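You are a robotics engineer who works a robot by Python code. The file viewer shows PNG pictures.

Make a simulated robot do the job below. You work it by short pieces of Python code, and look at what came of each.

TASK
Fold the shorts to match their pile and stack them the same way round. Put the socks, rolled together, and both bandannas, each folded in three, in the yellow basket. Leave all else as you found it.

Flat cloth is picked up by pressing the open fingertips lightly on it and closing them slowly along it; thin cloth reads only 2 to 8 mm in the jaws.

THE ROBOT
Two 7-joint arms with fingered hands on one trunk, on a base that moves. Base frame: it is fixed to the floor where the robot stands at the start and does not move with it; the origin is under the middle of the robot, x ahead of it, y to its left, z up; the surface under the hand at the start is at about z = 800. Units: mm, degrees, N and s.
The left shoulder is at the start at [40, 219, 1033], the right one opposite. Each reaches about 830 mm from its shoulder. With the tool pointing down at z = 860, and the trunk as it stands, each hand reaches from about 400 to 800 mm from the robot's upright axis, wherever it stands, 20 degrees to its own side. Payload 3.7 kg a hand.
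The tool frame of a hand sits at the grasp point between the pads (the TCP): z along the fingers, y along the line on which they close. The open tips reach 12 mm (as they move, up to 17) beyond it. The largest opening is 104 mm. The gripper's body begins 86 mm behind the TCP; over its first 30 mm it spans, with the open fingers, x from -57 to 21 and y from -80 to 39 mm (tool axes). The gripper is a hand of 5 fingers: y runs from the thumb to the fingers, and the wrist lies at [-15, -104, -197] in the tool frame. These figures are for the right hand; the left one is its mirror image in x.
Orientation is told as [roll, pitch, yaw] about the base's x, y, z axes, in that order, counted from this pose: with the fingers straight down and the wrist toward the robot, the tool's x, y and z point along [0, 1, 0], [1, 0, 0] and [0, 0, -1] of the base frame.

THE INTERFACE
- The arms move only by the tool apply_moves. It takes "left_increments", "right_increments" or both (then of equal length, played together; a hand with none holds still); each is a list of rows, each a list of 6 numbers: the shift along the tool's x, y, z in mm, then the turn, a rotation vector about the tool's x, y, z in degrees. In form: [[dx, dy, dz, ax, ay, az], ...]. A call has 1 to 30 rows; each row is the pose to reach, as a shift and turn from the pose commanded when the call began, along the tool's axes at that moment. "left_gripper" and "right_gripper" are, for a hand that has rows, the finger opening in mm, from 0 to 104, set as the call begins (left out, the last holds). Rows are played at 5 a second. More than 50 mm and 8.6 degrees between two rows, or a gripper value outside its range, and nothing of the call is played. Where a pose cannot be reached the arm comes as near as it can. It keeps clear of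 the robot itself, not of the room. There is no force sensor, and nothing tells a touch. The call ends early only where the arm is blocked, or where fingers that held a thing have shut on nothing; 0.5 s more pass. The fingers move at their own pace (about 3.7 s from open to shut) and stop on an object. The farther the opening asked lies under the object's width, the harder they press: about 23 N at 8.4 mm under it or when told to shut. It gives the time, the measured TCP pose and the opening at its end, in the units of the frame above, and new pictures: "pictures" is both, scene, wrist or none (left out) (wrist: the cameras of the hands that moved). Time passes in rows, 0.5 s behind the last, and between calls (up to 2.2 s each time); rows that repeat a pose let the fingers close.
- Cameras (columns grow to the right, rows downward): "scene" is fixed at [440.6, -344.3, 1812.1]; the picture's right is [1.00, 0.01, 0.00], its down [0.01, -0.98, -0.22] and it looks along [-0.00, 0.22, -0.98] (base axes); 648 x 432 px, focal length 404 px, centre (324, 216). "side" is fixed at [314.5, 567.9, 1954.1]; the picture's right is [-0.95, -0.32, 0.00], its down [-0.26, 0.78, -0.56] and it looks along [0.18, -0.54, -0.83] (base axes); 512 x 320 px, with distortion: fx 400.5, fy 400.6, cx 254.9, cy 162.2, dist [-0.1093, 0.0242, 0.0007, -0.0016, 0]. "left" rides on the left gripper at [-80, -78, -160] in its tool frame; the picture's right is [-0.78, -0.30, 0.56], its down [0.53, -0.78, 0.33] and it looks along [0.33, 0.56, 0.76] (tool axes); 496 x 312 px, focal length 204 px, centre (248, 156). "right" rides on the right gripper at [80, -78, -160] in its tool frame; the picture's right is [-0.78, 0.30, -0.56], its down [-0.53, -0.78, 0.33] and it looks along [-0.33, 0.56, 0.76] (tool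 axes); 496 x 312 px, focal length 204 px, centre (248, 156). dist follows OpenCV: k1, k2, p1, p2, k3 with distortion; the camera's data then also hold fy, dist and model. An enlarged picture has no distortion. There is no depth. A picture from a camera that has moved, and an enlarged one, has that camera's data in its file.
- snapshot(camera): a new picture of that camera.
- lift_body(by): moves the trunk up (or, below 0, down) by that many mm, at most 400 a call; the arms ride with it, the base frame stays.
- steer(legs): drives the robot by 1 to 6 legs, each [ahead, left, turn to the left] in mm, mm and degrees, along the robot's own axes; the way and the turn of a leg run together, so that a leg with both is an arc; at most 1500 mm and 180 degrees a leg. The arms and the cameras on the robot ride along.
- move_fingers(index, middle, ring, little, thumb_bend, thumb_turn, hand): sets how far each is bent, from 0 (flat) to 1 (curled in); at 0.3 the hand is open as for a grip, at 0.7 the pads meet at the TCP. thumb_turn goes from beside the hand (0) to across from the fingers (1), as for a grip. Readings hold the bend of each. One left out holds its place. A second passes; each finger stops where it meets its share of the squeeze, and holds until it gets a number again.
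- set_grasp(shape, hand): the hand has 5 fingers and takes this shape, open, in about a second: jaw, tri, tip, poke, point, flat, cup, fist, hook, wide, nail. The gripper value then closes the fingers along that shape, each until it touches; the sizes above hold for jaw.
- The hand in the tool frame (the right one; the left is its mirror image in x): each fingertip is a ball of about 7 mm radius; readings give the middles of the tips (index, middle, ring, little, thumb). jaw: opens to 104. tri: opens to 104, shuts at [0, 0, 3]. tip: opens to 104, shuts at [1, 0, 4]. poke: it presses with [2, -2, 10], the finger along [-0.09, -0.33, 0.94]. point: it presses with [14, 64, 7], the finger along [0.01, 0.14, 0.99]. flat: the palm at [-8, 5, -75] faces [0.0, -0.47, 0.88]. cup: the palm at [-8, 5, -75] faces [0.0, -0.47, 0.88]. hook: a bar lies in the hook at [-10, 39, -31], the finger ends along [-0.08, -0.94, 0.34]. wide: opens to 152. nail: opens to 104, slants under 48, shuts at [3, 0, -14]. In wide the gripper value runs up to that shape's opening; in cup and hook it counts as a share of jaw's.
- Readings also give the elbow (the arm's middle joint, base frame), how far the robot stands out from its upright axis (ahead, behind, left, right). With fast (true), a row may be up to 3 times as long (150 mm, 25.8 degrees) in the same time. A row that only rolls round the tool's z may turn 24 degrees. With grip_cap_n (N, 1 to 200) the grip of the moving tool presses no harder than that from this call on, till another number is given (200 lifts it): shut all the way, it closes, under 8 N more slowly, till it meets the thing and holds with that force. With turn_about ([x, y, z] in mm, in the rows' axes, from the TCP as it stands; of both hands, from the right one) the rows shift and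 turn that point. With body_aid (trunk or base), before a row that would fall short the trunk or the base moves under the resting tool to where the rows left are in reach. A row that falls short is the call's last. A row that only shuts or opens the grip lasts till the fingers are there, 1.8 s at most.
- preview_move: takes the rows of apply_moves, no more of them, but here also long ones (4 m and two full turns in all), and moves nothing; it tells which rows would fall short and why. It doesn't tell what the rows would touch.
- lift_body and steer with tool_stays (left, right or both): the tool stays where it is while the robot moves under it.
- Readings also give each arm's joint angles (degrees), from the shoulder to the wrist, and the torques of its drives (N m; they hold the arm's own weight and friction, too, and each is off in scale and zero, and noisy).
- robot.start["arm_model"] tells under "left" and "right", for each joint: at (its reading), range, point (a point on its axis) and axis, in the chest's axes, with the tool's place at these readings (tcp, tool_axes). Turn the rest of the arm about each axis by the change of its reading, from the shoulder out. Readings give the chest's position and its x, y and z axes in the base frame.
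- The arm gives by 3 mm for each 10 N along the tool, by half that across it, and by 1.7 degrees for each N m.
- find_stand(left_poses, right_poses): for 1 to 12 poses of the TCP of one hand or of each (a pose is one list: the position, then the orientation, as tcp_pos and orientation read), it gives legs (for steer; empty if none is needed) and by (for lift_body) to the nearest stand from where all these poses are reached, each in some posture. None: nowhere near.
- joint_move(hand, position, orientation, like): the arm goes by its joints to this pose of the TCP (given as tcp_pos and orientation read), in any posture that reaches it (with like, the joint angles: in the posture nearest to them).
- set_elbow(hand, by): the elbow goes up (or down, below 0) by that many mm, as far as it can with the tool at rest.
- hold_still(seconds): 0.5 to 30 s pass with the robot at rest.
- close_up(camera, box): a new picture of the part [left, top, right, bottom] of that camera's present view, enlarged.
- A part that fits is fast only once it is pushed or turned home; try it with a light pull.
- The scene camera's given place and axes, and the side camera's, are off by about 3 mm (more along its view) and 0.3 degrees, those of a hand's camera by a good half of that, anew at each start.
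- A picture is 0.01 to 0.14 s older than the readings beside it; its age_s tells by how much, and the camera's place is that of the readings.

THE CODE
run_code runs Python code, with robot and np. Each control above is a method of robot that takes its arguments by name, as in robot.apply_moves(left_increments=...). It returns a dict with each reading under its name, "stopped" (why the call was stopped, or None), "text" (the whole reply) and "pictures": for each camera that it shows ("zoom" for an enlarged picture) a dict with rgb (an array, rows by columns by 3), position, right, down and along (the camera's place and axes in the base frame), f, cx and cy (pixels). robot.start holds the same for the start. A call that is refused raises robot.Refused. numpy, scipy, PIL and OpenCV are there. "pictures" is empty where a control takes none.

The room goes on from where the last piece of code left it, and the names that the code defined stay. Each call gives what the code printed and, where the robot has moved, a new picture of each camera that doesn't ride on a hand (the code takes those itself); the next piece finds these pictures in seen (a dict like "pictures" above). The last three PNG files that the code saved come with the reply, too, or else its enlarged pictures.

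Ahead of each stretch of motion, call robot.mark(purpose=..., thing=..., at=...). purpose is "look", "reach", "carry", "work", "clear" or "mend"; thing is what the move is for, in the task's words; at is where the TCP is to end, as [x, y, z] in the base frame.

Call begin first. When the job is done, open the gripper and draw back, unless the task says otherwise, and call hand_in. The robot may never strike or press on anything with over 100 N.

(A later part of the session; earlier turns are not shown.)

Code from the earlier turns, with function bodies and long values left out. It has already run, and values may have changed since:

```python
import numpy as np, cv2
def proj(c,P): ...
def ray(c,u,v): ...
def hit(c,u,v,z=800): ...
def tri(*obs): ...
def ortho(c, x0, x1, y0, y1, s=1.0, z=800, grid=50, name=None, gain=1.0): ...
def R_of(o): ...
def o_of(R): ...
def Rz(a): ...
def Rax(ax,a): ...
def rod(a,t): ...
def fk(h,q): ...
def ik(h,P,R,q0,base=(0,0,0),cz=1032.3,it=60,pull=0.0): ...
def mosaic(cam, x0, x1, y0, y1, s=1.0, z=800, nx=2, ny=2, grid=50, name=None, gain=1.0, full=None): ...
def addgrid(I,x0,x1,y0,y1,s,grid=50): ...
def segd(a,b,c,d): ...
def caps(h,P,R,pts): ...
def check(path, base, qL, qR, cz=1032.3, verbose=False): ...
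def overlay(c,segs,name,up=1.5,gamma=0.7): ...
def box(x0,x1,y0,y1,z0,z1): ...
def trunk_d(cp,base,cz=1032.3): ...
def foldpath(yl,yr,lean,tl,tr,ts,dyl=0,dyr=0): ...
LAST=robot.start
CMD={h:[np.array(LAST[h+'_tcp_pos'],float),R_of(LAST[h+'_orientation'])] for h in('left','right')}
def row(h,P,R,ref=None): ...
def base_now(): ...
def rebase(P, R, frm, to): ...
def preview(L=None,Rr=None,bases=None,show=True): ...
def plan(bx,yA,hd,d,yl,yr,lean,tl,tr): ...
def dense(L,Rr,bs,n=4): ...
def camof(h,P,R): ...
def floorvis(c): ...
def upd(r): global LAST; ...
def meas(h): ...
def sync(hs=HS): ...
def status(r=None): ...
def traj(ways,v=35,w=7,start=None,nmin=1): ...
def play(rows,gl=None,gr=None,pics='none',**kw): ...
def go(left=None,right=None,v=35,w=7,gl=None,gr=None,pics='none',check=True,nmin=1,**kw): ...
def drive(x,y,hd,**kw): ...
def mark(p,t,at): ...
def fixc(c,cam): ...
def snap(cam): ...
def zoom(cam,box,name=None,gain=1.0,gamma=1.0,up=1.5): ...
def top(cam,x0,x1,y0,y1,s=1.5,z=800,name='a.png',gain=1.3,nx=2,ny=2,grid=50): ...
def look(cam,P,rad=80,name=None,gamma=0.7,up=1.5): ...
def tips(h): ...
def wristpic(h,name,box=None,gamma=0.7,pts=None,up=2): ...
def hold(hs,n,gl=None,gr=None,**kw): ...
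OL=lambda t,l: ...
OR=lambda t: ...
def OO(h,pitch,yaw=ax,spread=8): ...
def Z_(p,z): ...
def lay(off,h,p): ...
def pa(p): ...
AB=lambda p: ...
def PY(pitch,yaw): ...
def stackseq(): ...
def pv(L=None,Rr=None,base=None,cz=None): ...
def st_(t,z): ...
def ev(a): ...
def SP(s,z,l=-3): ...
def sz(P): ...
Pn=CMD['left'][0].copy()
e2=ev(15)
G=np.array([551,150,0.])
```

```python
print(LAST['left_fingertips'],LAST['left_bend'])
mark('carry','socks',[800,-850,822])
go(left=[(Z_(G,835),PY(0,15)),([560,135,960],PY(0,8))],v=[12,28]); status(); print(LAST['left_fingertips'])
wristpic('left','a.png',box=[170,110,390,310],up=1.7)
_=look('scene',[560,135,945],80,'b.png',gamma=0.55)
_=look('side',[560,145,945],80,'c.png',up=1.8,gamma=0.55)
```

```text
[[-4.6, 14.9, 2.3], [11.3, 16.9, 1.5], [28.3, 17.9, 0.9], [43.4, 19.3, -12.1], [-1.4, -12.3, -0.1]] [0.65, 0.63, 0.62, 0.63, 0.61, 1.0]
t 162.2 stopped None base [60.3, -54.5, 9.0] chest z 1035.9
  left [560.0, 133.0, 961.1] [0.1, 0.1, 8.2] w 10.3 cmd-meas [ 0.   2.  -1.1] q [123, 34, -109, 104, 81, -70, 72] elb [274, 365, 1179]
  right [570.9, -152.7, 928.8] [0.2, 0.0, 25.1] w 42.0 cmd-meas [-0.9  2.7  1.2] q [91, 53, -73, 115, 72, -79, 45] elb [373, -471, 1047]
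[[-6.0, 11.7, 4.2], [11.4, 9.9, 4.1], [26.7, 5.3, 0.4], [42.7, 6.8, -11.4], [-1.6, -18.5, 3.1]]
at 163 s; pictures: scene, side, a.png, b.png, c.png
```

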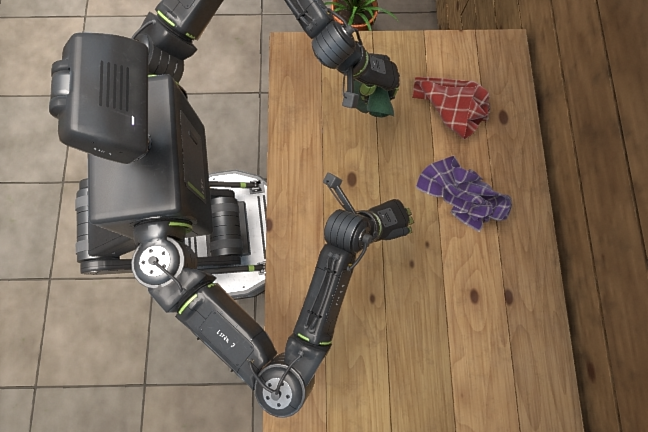

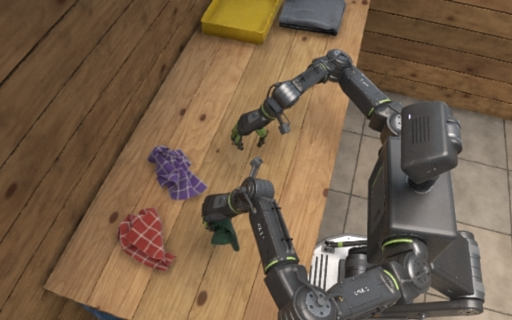

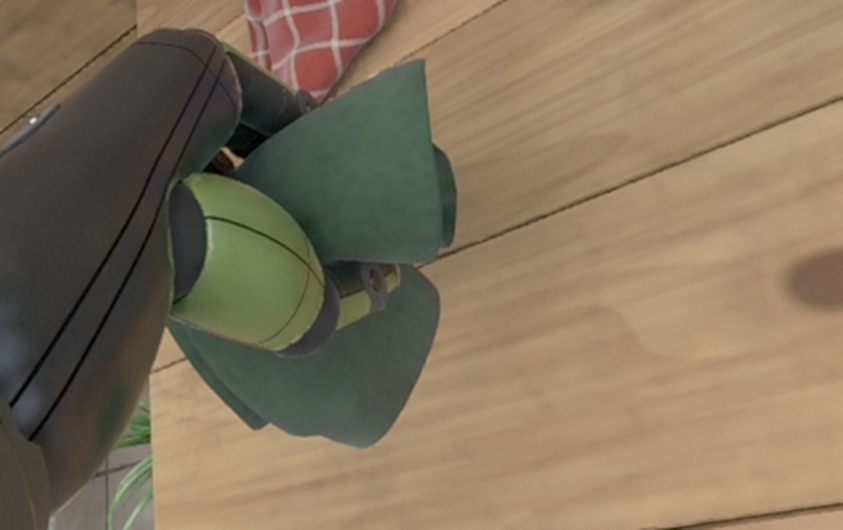

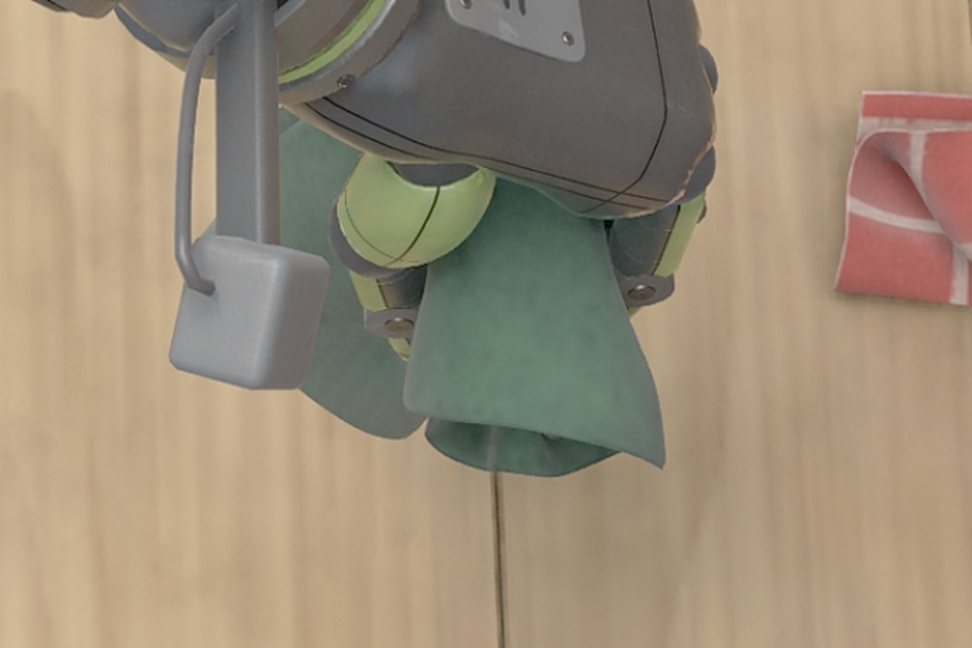

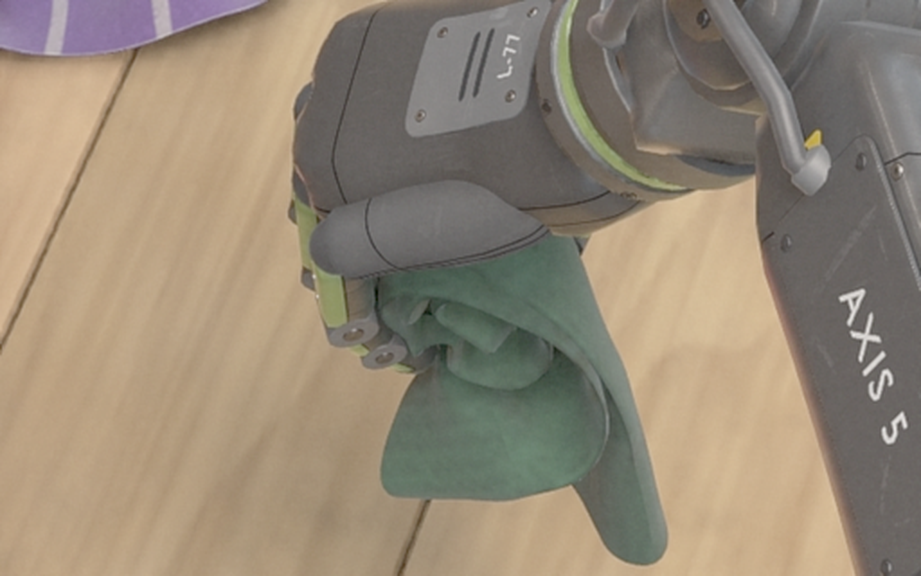

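```python
Bk=(125,-750,-20)
lay_s=[([800,-858,965],PY(12,-2)),([915,-860,925],PY(22,0)),([912,-860,872],PY(22,0)),([865,-860,848],PY(10,0)),([825,-860,828],PY(-5,0)),([812,-860,820],PY(-12,0))]
print(pv(lay_s,None,Bk))
drive(*Bk); status()
go(left=lay_s[:2],v=35,w=7); status()
wristpic('left','a.png')
_=look('side',[900,-860,880],130,'c.png',up=1.8,gamma=0.6)
```

```text
[]
t 169.1 stopped None base [114.4, -748.0, -21.4] chest z 1036.2
  left [639.4, -839.3, 960.7] [0.0, 0.0, -22.0] w 10.3 cmd-meas [0. 0. 0.] q [123, 34, -109, 104, 81, -70, 72] elb [509, -496, 1179]
  right [504.3, -1091.3, 929.6] [0.1, 0.0, -5.2] w 42.0 cmd-meas [0. 0. 0.] q [91, 53, -73, 115, 72, -79, 45] elb [173, -1268, 1047]
t 171.6 stopped None base [114.4, -747.9, -21.4] chest z 1035.9
  left [914.9, -861.6, 925.1] [0.0, -22.0, 0.1] w 10.2 cmd-meas [ 0.1  1.6 -0.1] q [102, 10, -116, 41, 61, -52, 72] elb [535, -638, 1094]
  right [503.8, -1093.2, 929.3] [0.2, 0.0, -5.2] w 42.0 cmd-meas [0.5 1.9 0.3] q [91, 54, -73, 115, 72, -79, 46] elb [172, -1269, 1047]
at 172 s; pictures: scene, side, a.png, c.png
```

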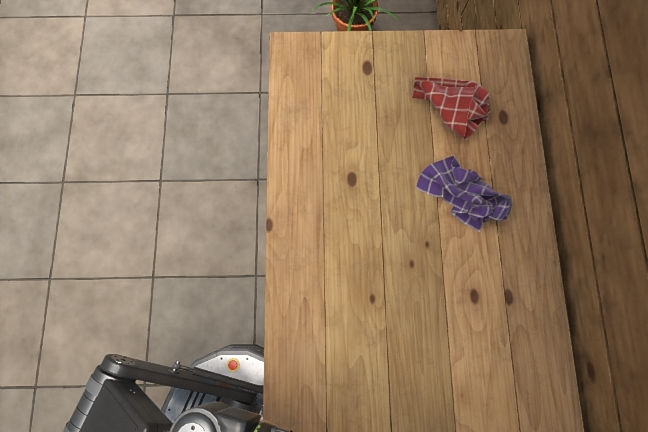

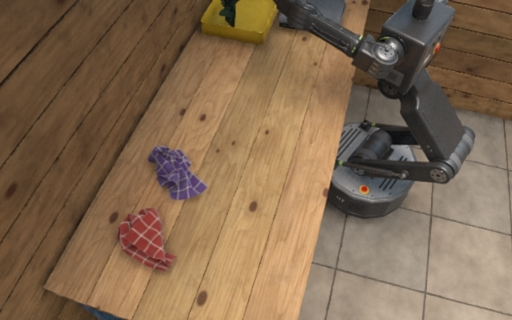

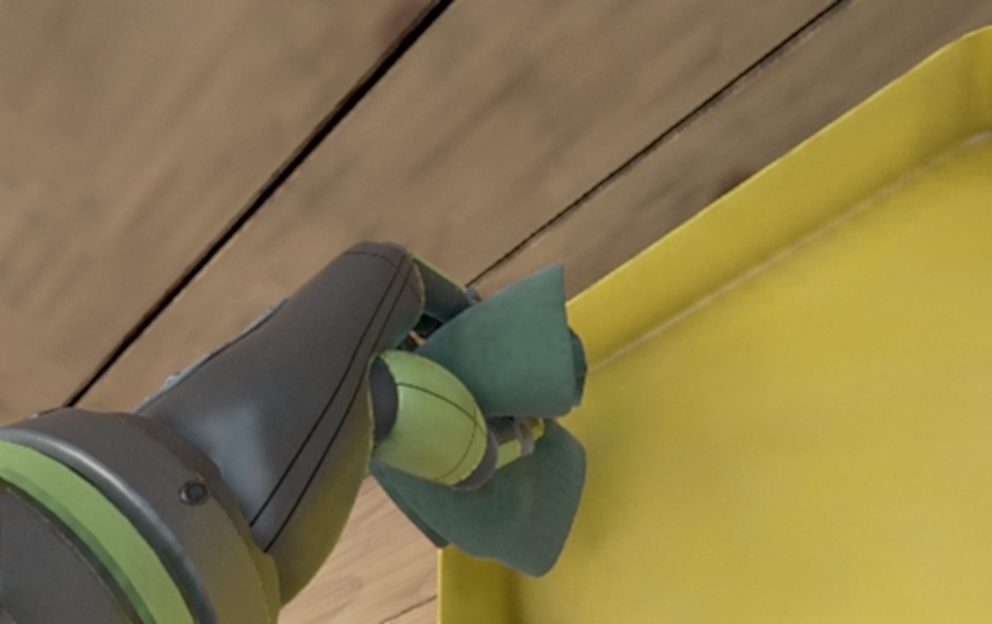

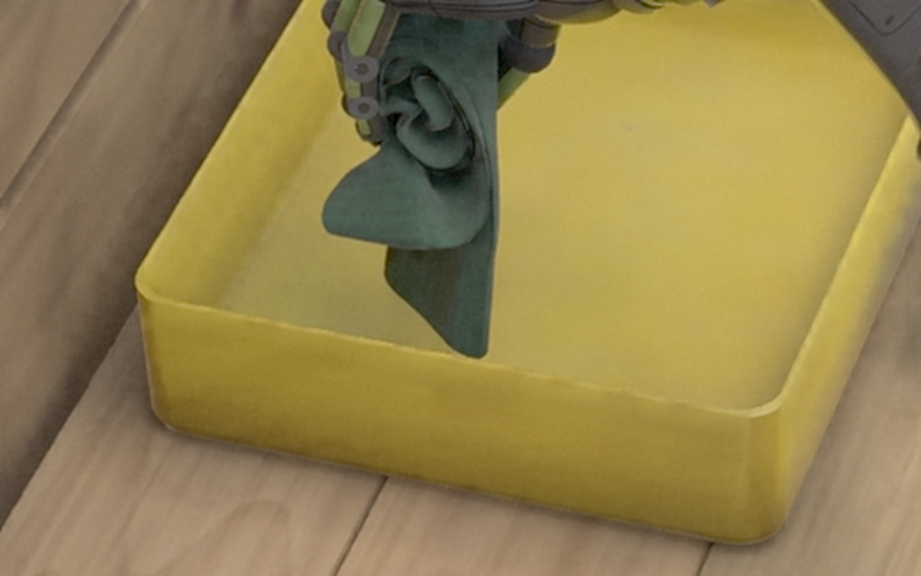

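```python
cl=snap('left'); cs=look('side',[900,-860,880],130)
print('corner',tri((cl,270,287),(cs,478/1.8,355/1.8)))
print('other corner',tri((cl,292,228),(cs,390/1.8,255/1.8)))
print('rim',hit(cs,145/1.8,290/1.8,867),hit(cs,775/1.8,410/1.8,867), hit(cl,220,275,867),hit(cl,220,311,867),hit(cl,285,150,867),hit(cl,480,20,867))
```

```text
corner (array([ 874.57857223, -813.0180222 ,  838.46556389]), [2.6485481690042003, 2.648548169003988])
other corner (array([ 928.5130489 , -856.54029121,  842.96504559]), [6.855695678809849, 6.8556956788095595])
rim [1013.51460415 -774.52436894  867.        ] [ 733.00897387 -784.36093844  867.        ] [ 890.29112122 -766.95516056  867.        ] [ 855.61050415 -769.1001341   867.        ] [1024.10500782 -889.35954723  867.        ] [ 1029.57102444 -1141.44034778   867.        ]
at 172 s; pictures: 570_zoom.png
```

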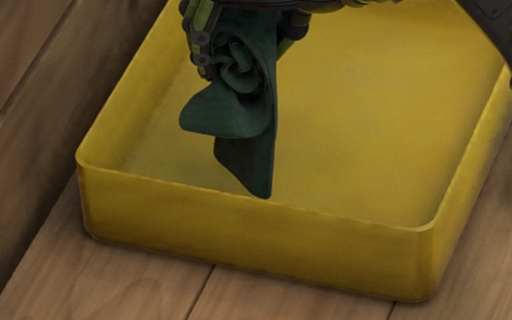

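```python
go(left=[([922,-868,899],PY(22,0)),([897,-868,874],PY(18,0)),([852,-868,848],PY(7,0)),([820,-868,828],PY(-6,0)),([811,-868,820],PY(-12,0))],v=[16,14,16,14,8]); status()
wristpic('left','a.png')
_=look('side',[830,-860,840],110,'c.png',up=1.8,gamma=0.6)
```

```text
t 175.0 stopped None base [114.4, -748.0, -21.4] chest z 1036.4
  left [810.3, -870.1, 820.4] [0.3, 12.1, 0.1] w 10.2 cmd-meas [ 0.7  2.1 -0.4] q [94, 8, -105, 35, 85, -69, 52] elb [536, -652, 1057]
  right [503.9, -1093.3, 929.2] [0.2, 0.0, -5.2] w 42.0 cmd-meas [0.4 2.  0.4] q [91, 54, -73, 115, 72, -79, 46] elb [172, -1269, 1047]
at 175 s; pictures: scene, side, a.png, c.png
```

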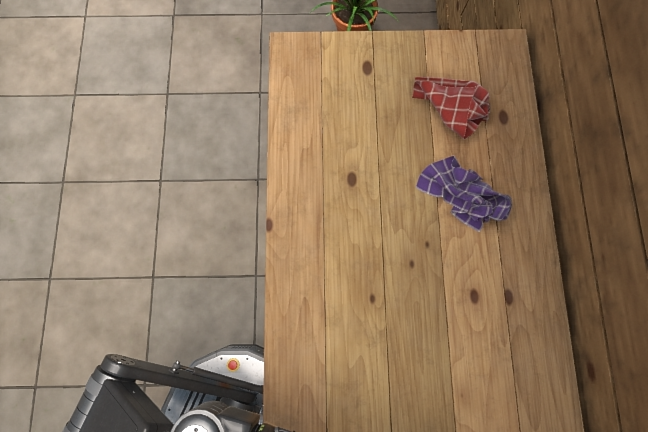

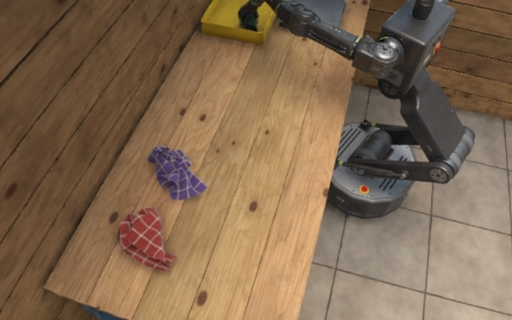

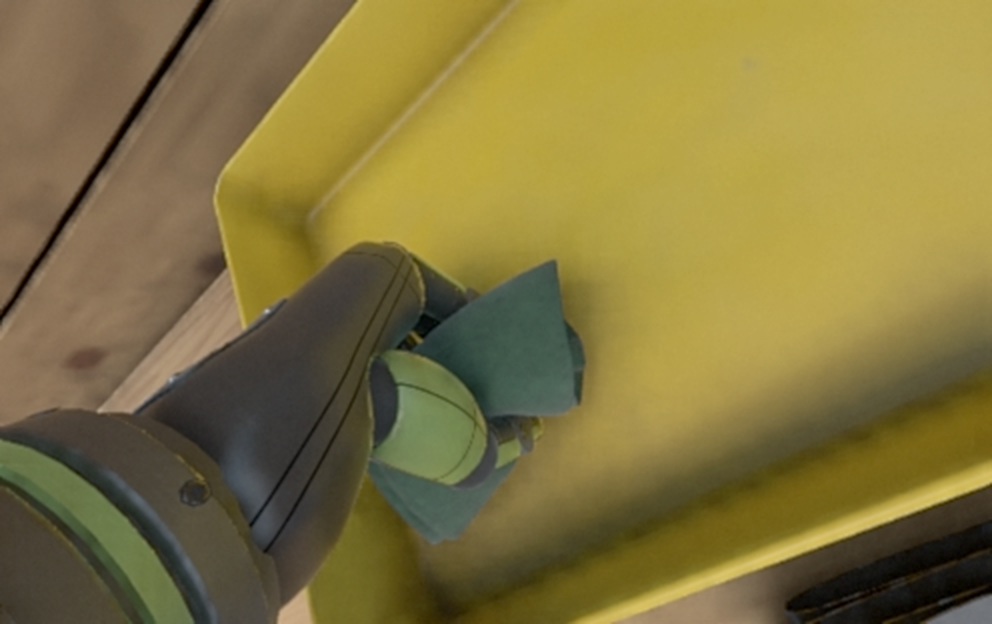

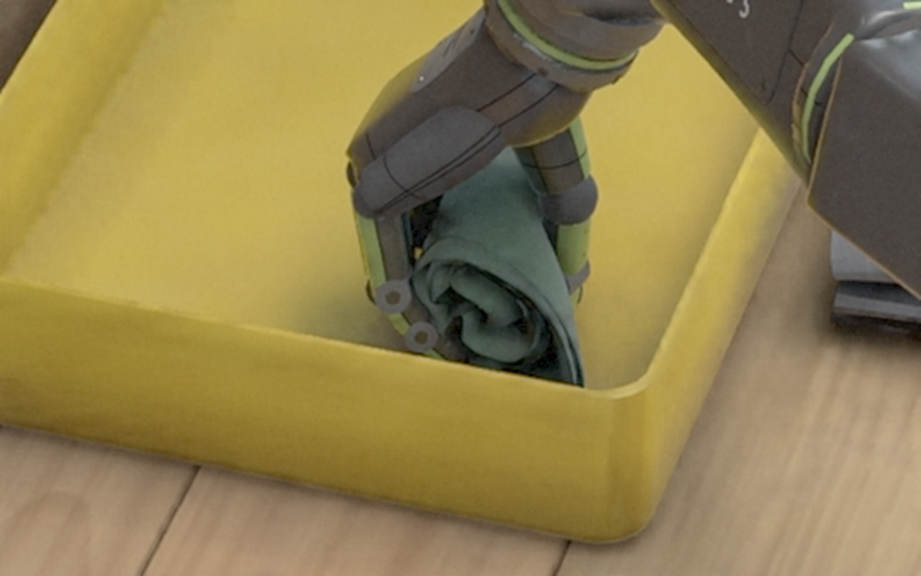

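```python
mark('clear','socks',[760,-830,960])
go(left=[([817,-868,822],PY(-6,0))],v=1,w=1,gl=78,nmin=11); status()
go(left=[([819,-868,850],PY(-5,0)),([815,-866,900],PY(0,0)),([760,-845,950],PY(5,-8))],v=[10,20,30]); status()
wristpic('left','a.png')
_=look('side',[830,-860,840],110,'c.png',up=1.8,gamma=0.6)
_=top('left',720,1040,-1000,-740,2.8,z=830,name='b.png')
```

```text
t 177.6 stopped None base [114.4, -748.0, -21.4] chest z 1036.4
  left [817.5, -869.3, 823.1] [0.1, 5.9, 0.1] w 67.1 cmd-meas [-0.5  1.3 -1.1] q [96, 12, -108, 45, 79, -65, 60] elb [540, -633, 1064]
  right [503.9, -1093.4, 929.2] [0.2, 0.0, -5.2] w 42.0 cmd-meas [0.4 2.1 0.4] q [91, 54, -73, 115, 72, -79, 46] elb [172, -1269, 1047]
t 179.8 stopped None base [114.4, -748.0, -21.4] chest z 1036.7
  left [759.7, -846.0, 950.1] [-0.1, -5.1, -8.0] w 77.4 cmd-meas [ 0.3  1.  -0.1] q [115, 26, -110, 81, 73, -69, 72] elb [528, -542, 1153]
  right [504.4, -1092.7, 928.9] [0.2, 0.1, -5.2] w 42.0 cmd-meas [-0.1  1.4  0.7] q [91, 53, -74, 115, 72, -79, 46] elb [173, -1268, 1047]
at 180 s; pictures: scene, side, a.png, c.png, b.png
```

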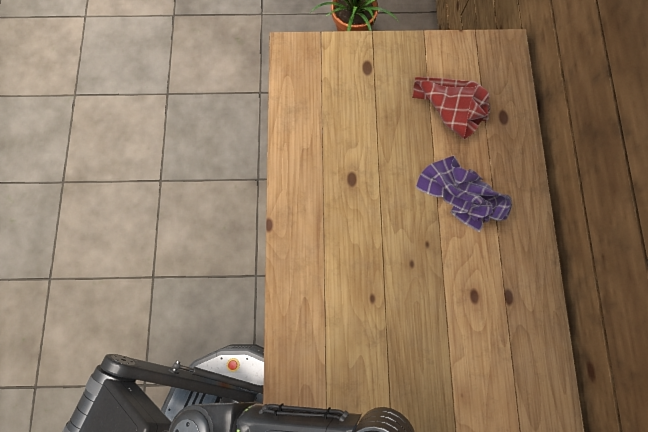

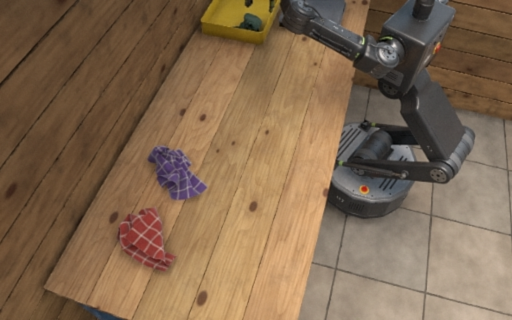

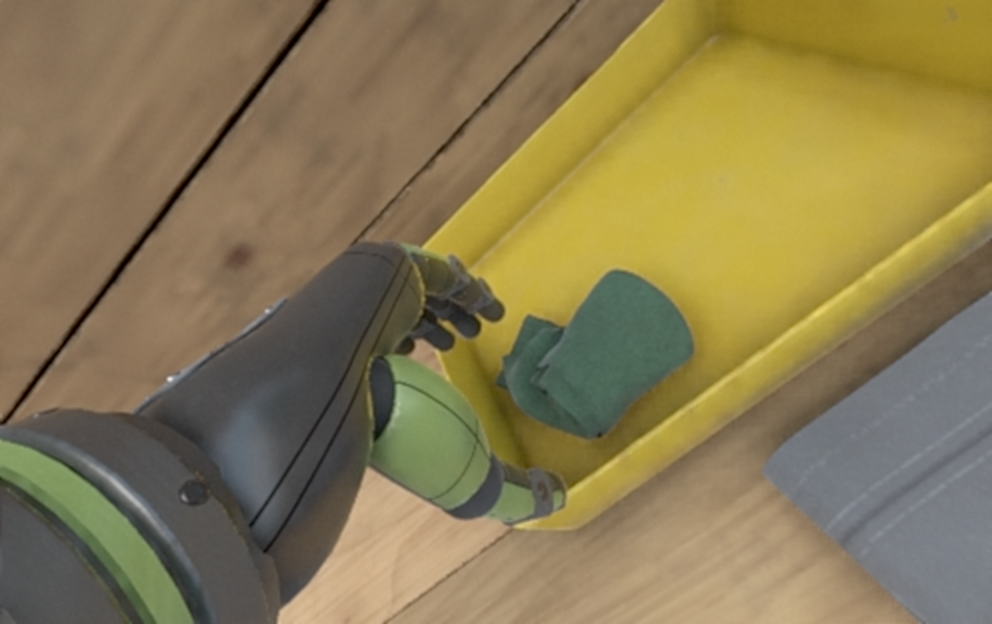

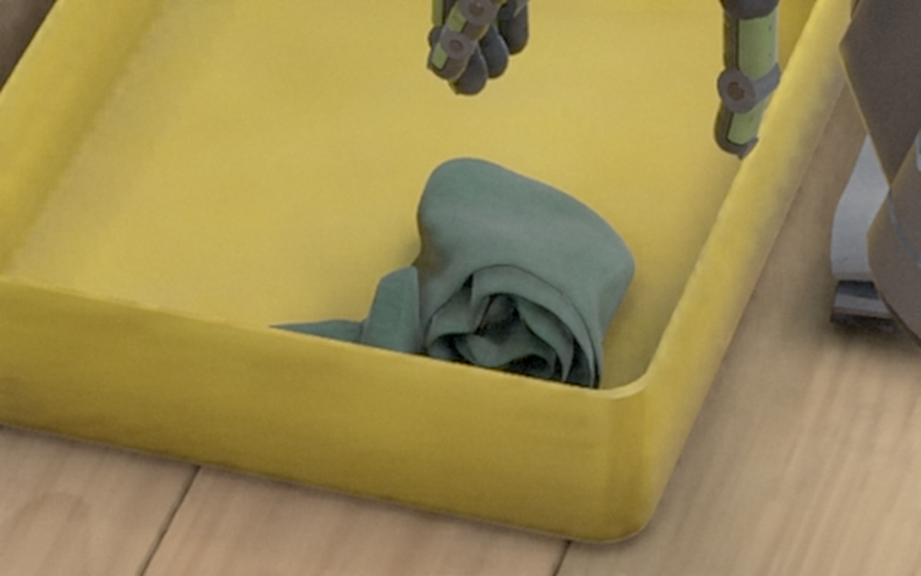

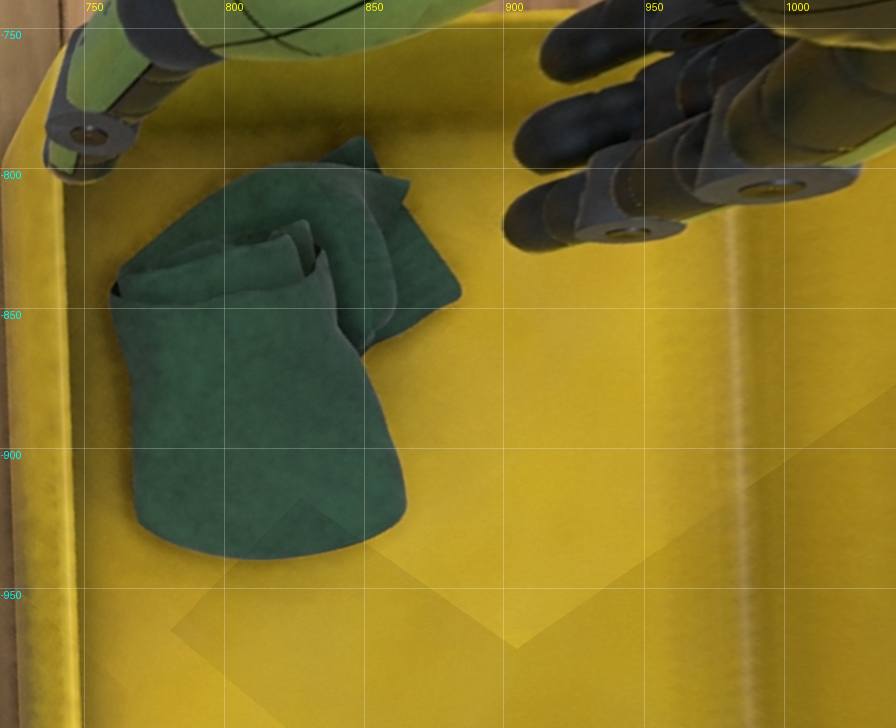

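```python
cl=wristpic('left','a.png',box=[235,120,365,230],up=2,gamma=0.55)
cs=look('side',[830,-860,830],70,'b.png',up=1.9,gamma=0.5)
c0=snap('left')
print('cuff -y',hit(c0,263.5,157.5,806),'cuff +y',hit(c0,248.5,191.5,806),'inner',hit(c0,251,178.5,812))
print('rim +y',hit(c0,222,185,867),hit(c0,245,255,867),'rim near',hit(c0,300,245,867),hit(c0,400,155,867))
```

```text
cuff -y [ 904.64678995 -838.2126705   806.        ] cuff +y [ 864.75990473 -779.79047696  806.        ] inner [ 879.98285443 -798.16851723  812.        ]
rim +y [ 865.92811777 -767.9896329   867.        ] [ 748.2942327  -765.52193166  867.        ] rim near [ 722.02498276 -837.49702435  867.        ] [ 740.79286955 -977.19593055  867.        ]
at 180 s; pictures: a.png, b.png
```

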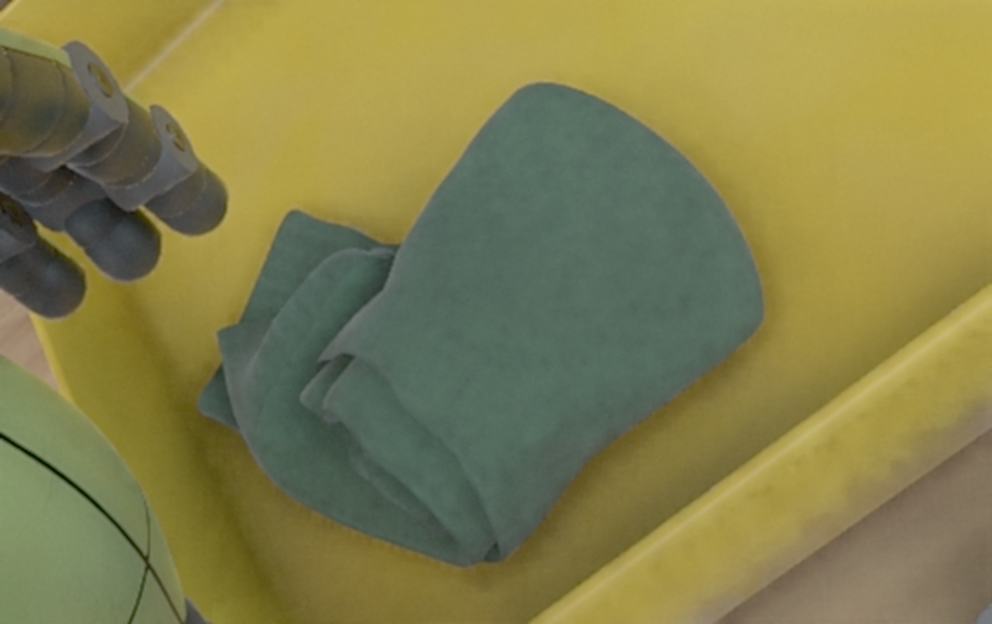

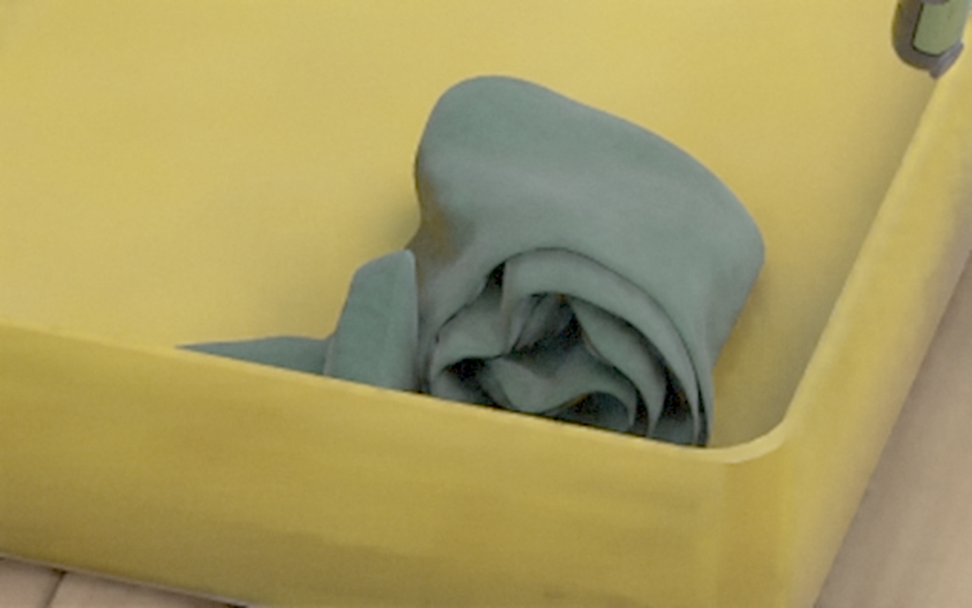

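```python
def hity(c,u,v,y):
    o,d=ray(c,u,v); return o+d*(y-o[1])/d[1]
# outer wrap's +y edge, seen by both cameras: match along the curves
sideE=[(435,335),(470,295),(500,263),(545,249),(600,262),(650,295),(690,345),(708,410)]
leftE=np.array([(325,360),(350,355),(385,385),(410,420),(455,455),(480,495),(495,545)])/2
t=np.linspace(0,len(leftE)-1,200); LE=np.c_[np.interp(t,range(len(leftE)),leftE[:,0]),np.interp(t,range(len(leftE)),leftE[:,1])]
for u_,v_ in sideE:
    best=min((tri((cl,a,b),(cs,u_/1.9,v_/1.9)) for a,b in LE),key=lambda r:r[1][0]); print(best[0].round(0),round(best[1][0],1))
for b in [(165,-830,-25),(170,-860,-28),(160,-800,-25)]:
    print(b,pv([([820,-885,850],PY(18,10)),([822,-885,820],PY(18,10)),([800,-885,865],PY(-25,12)),([815,-880,872],PY(-38,14)),([850,-872,850],PY(-38,15))],None,b))
```

```text
[ 831. -833.  839.] 2.3
[ 824. -837.  849.] 1.9
[ 817. -839.  858.] 1.4
[ 810. -847.  860.] 0.0
[ 797. -850.  857.] 0.0
[ 785. -851.  850.] 0.1
[ 775. -851.  839.] 0.0
[ 769. -846.  826.] 0.1
(165, -830, -25) [('left ', 'row 5 (row 5: the arm is stretched; short by 15.0 mm and 0.0 degrees; no clear posture reaches the last pose from here; it does wi')]
(170, -860, -28) []
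(160, -800, -25) [('left ', 'row 5 (row 5: joint 4 at its end (1 is at the shoulder); short by 39.0 mm and 1.0 degrees; no clear posture reaches the last pose ')]
at 180 s; pictures: scene, side
```

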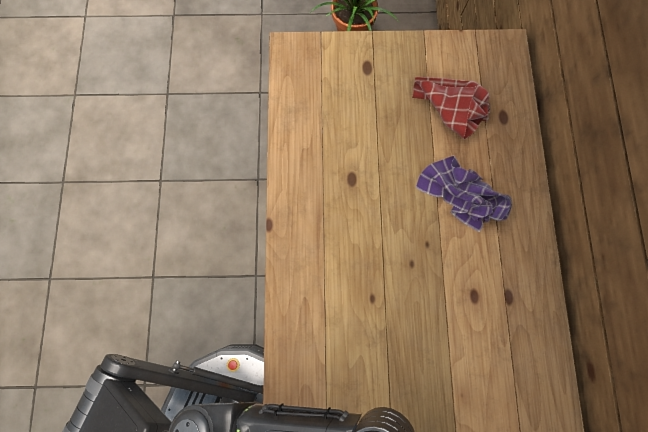

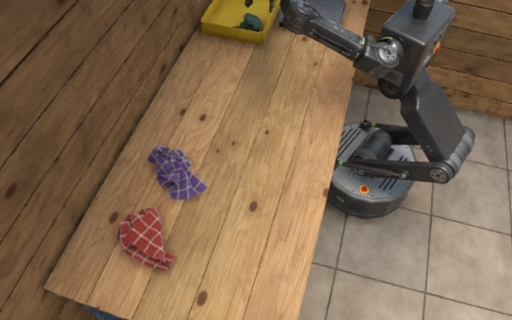

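```python
def at_tip(h,T,R,i=4):
    return (np.array(T,float)-R@np.array(LAST[h+'_fingertips'][i]),R)
seq=[at_tip('left',[767,-874,895],PY(4,0)),at_tip('left',[767,-874,843],PY(4,0)),at_tip('left',[790,-870,847],PY(9,2)),at_tip('left',[828,-862,852],PY(16,4)),at_tip('left',[866,-854,845],PY(21,5))]
print([s[0].round(0) for s in seq],pv(seq))
mark('mend','socks',seq[-1][0])
go(left=seq,v=[25,14,10,10,10]); status()
cl=wristpic('left','a.png',up=2,gamma=0.6)
cs=look('side',[850,-860,830],80,'b.png',up=1.9,gamma=0.5)
```

```text
[array([ 814., -874.,  901.]), array([ 814., -874.,  849.]), array([ 837., -868.,  857.]), array([ 873., -859.,  868.]), array([ 909., -850.,  865.])] []
t 183.7 stopped None base [114.4, -748.0, -21.4] chest z 1036.3
  left [909.0, -852.1, 864.4] [0.1, -21.0, 5.2] w 77.5 cmd-meas [0.4 2.  0.1] q [97, 9, -118, 42, 56, -54, 81] elb [537, -644, 1067]
  right [504.1, -1092.9, 929.2] [0.2, 0.0, -5.2] w 42.0 cmd-meas [0.2 1.6 0.4] q [91, 53, -73, 115, 72, -79, 46] elb [173, -1268, 1047]
at 184 s; pictures: scene, side, a.png, b.png
```

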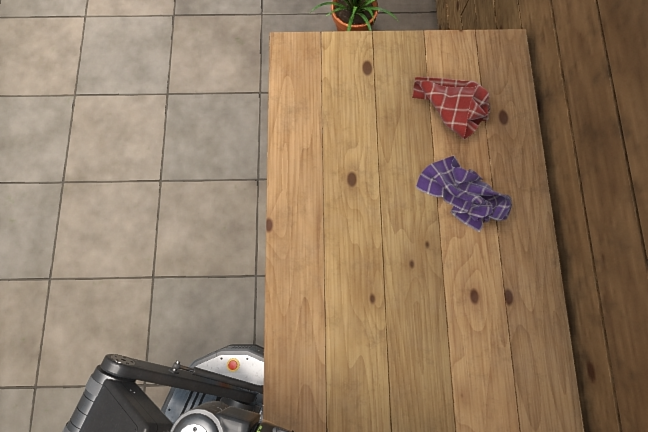

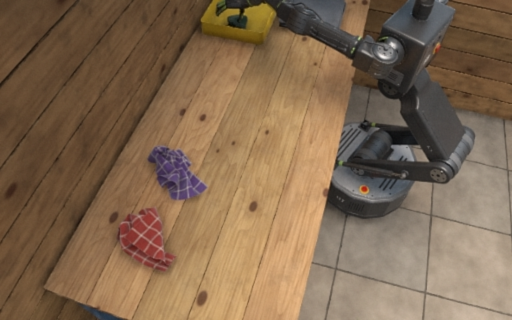

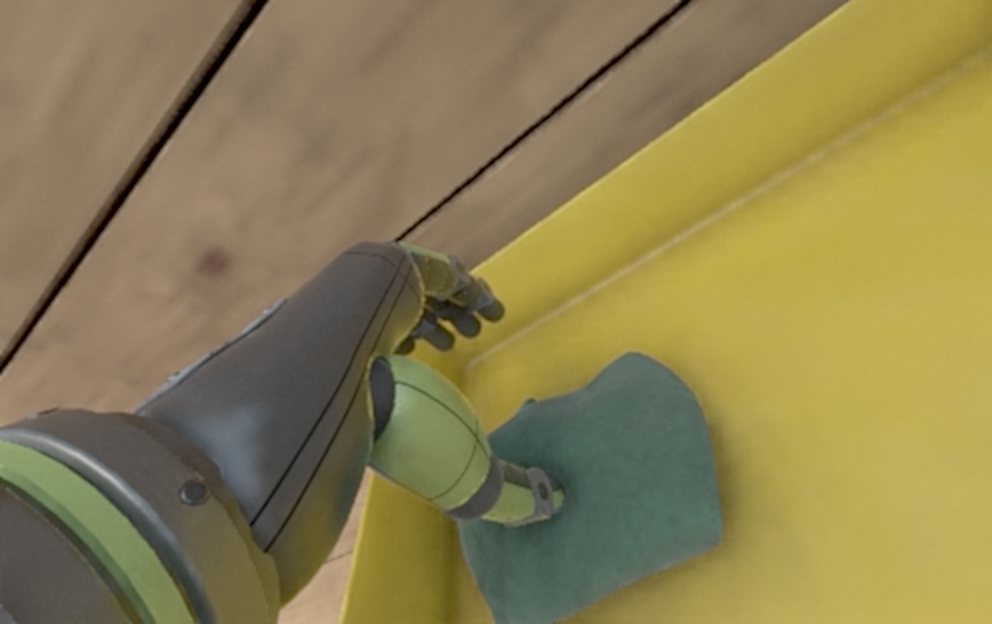

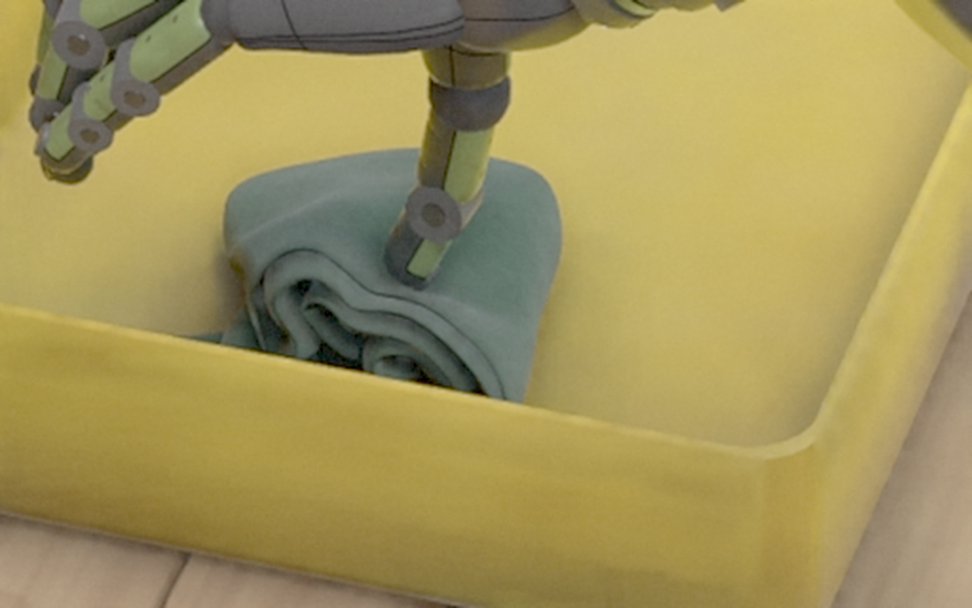

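```python
_=top('left',760,1020,-960,-750,3.5,z=825,name='a.png',gain=1.5)
print(hit(cs,175/1.9,337/1.9,806),hit(cs,228/1.9,215/1.9,830),hit(cs,560/1.9,230/1.9,825))
```

```text
[ 939.9396141  -849.95383147  806.        ] [ 932.29934354 -875.45372363  830.        ] [ 844.55123247 -905.27864038  825.        ]
at 184 s; pictures: a.png
```

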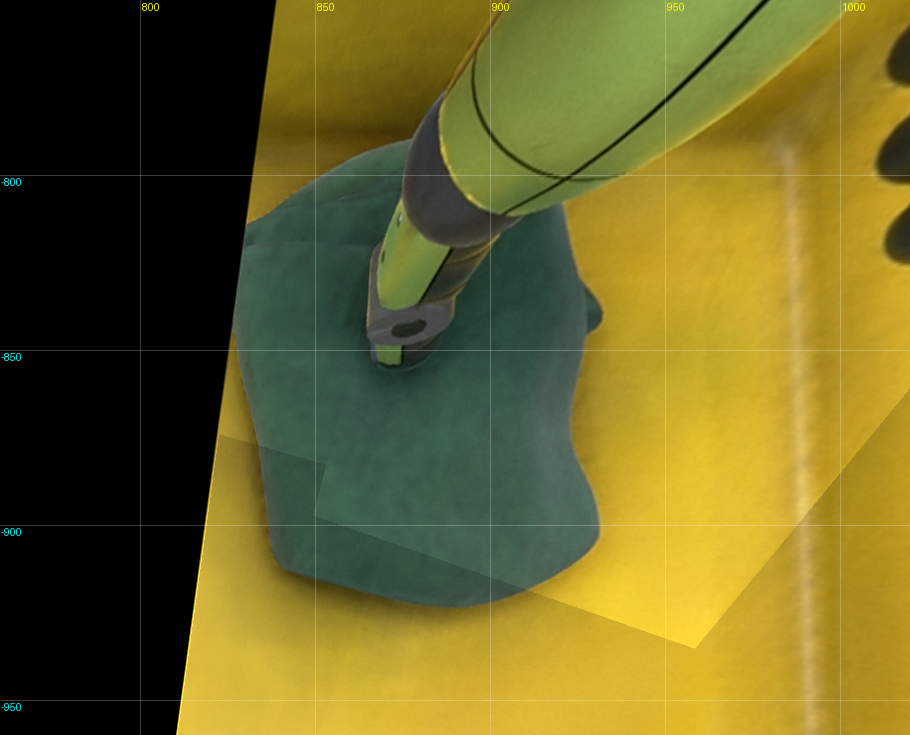

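```python
seq=[([943,-856,856],PY(31,0))]
print(pv(seq))
mark('mend','socks',seq[-1][0])
go(left=seq,v=5,w=2,gl=36); status(); print(tips('left').round(0))
cl=wristpic('left','a.png',up=2,gamma=0.6)
cs=look('side',[900,-860,830],80,'b.png',up=1.9,gamma=0.5)
```

```text
[]
t 185.8 stopped None base [114.4, -748.0, -21.4] chest z 1036.3
  left [943.0, -857.2, 856.5] [0.1, -30.7, 0.1] w 36.2 cmd-meas [ 0.   1.2 -0.5] q [93, 8, -122, 36, 44, -43, 89] elb [536, -653, 1042]
  right [504.1, -1092.9, 929.3] [0.2, 0.0, -5.2] w 42.0 cmd-meas [0.2 1.6 0.3] q [91, 53, -73, 115, 72, -79, 46] elb [173, -1268, 1047]
[[ 967. -863.  865.]
 [ 966. -846.  866.]
 [ 964. -830.  869.]
 [ 961. -815.  881.]
 [ 921. -857.  840.]]
at 186 s; pictures: scene, side, a.png, b.png
```

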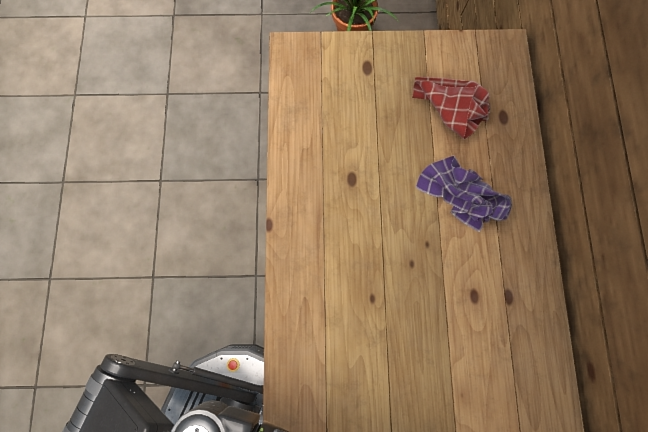

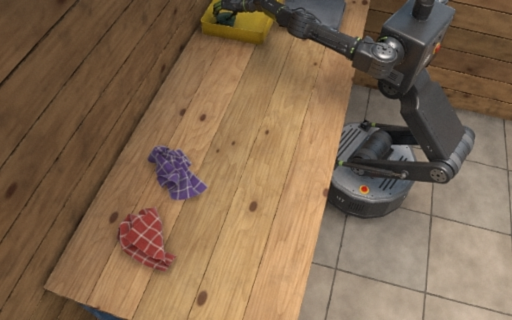

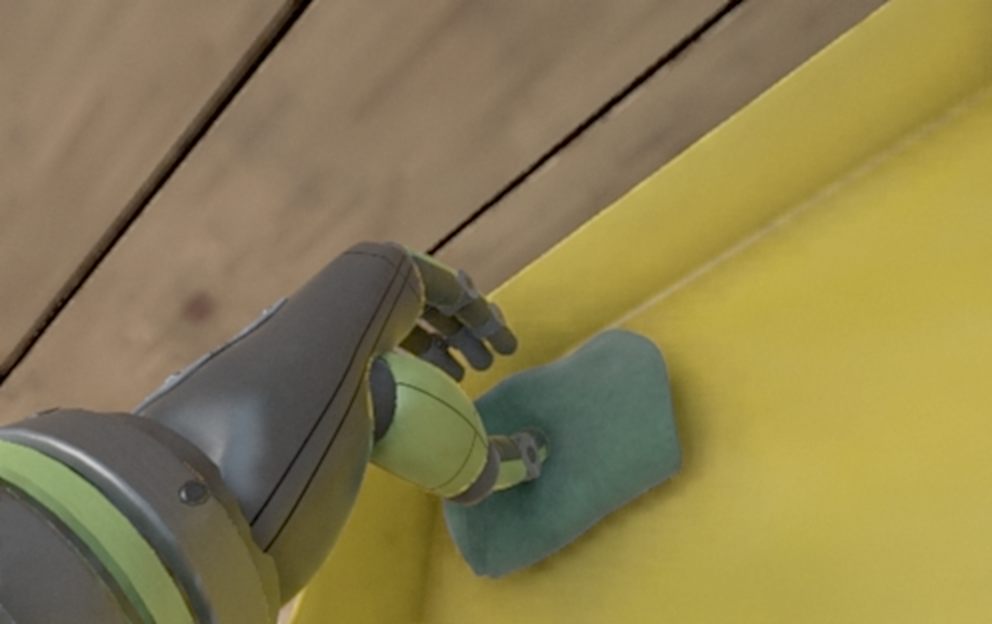

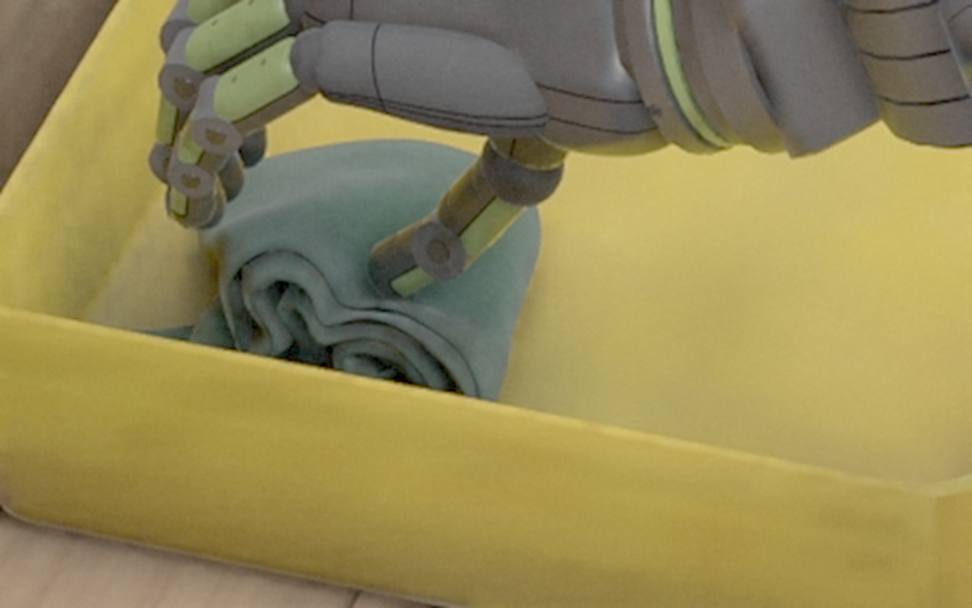

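```python
status()
```

```text
t 185.8 stopped None base [114.4, -748.0, -21.4] chest z 1036.3
  left [943.0, -857.2, 856.5] [0.1, -30.7, 0.1] w 36.2 cmd-meas [ 0.   1.2 -0.5] q [93, 8, -122, 36, 44, -43, 89] elb [536, -653, 1042]
  right [504.1, -1092.9, 929.3] [0.2, 0.0, -5.2] w 42.0 cmd-meas [0.2 1.6 0.3] q [91, 53, -73, 115, 72, -79, 46] elb [173, -1268, 1047]
at 186 s; pictures: none, as the robot has not moved
```

```python
mark('clear','rolled socks',(760,-800,965))
P,R=meas('left')
r=go(left=[(P+[0,0,35],R),(np.array([880,-840,950.]),PY(22,0)),(np.array([760,-800,965.]),PY(10,-5))],v=[15,35,45])
status()
look('side',(900,-900,820),200,'a.png')
wristpic('left','b.png')
top('scene',560,1000,-260,380,s=1.6,name='c.png')
```

```text
t 188.1 stopped None base [114.4, -748.0, -21.4] chest z 1036.4
  left [759.8, -801.0, 964.9] [0.0, -10.4, -5.1] w 36.0 cmd-meas [0.2 1.  0.1] q [118, 34, -112, 91, 67, -70, 79] elb [519, -498, 1160]
  right [504.6, -1092.6, 929.3] [0.2, 0.0, -5.2] w 42.0 cmd-meas [-0.3  1.3  0.3] q [91, 53, -74, 115, 72, -79, 45] elb [173, -1268, 1047]
at 188 s; pictures: scene, side, a.png, b.png, c.png
```

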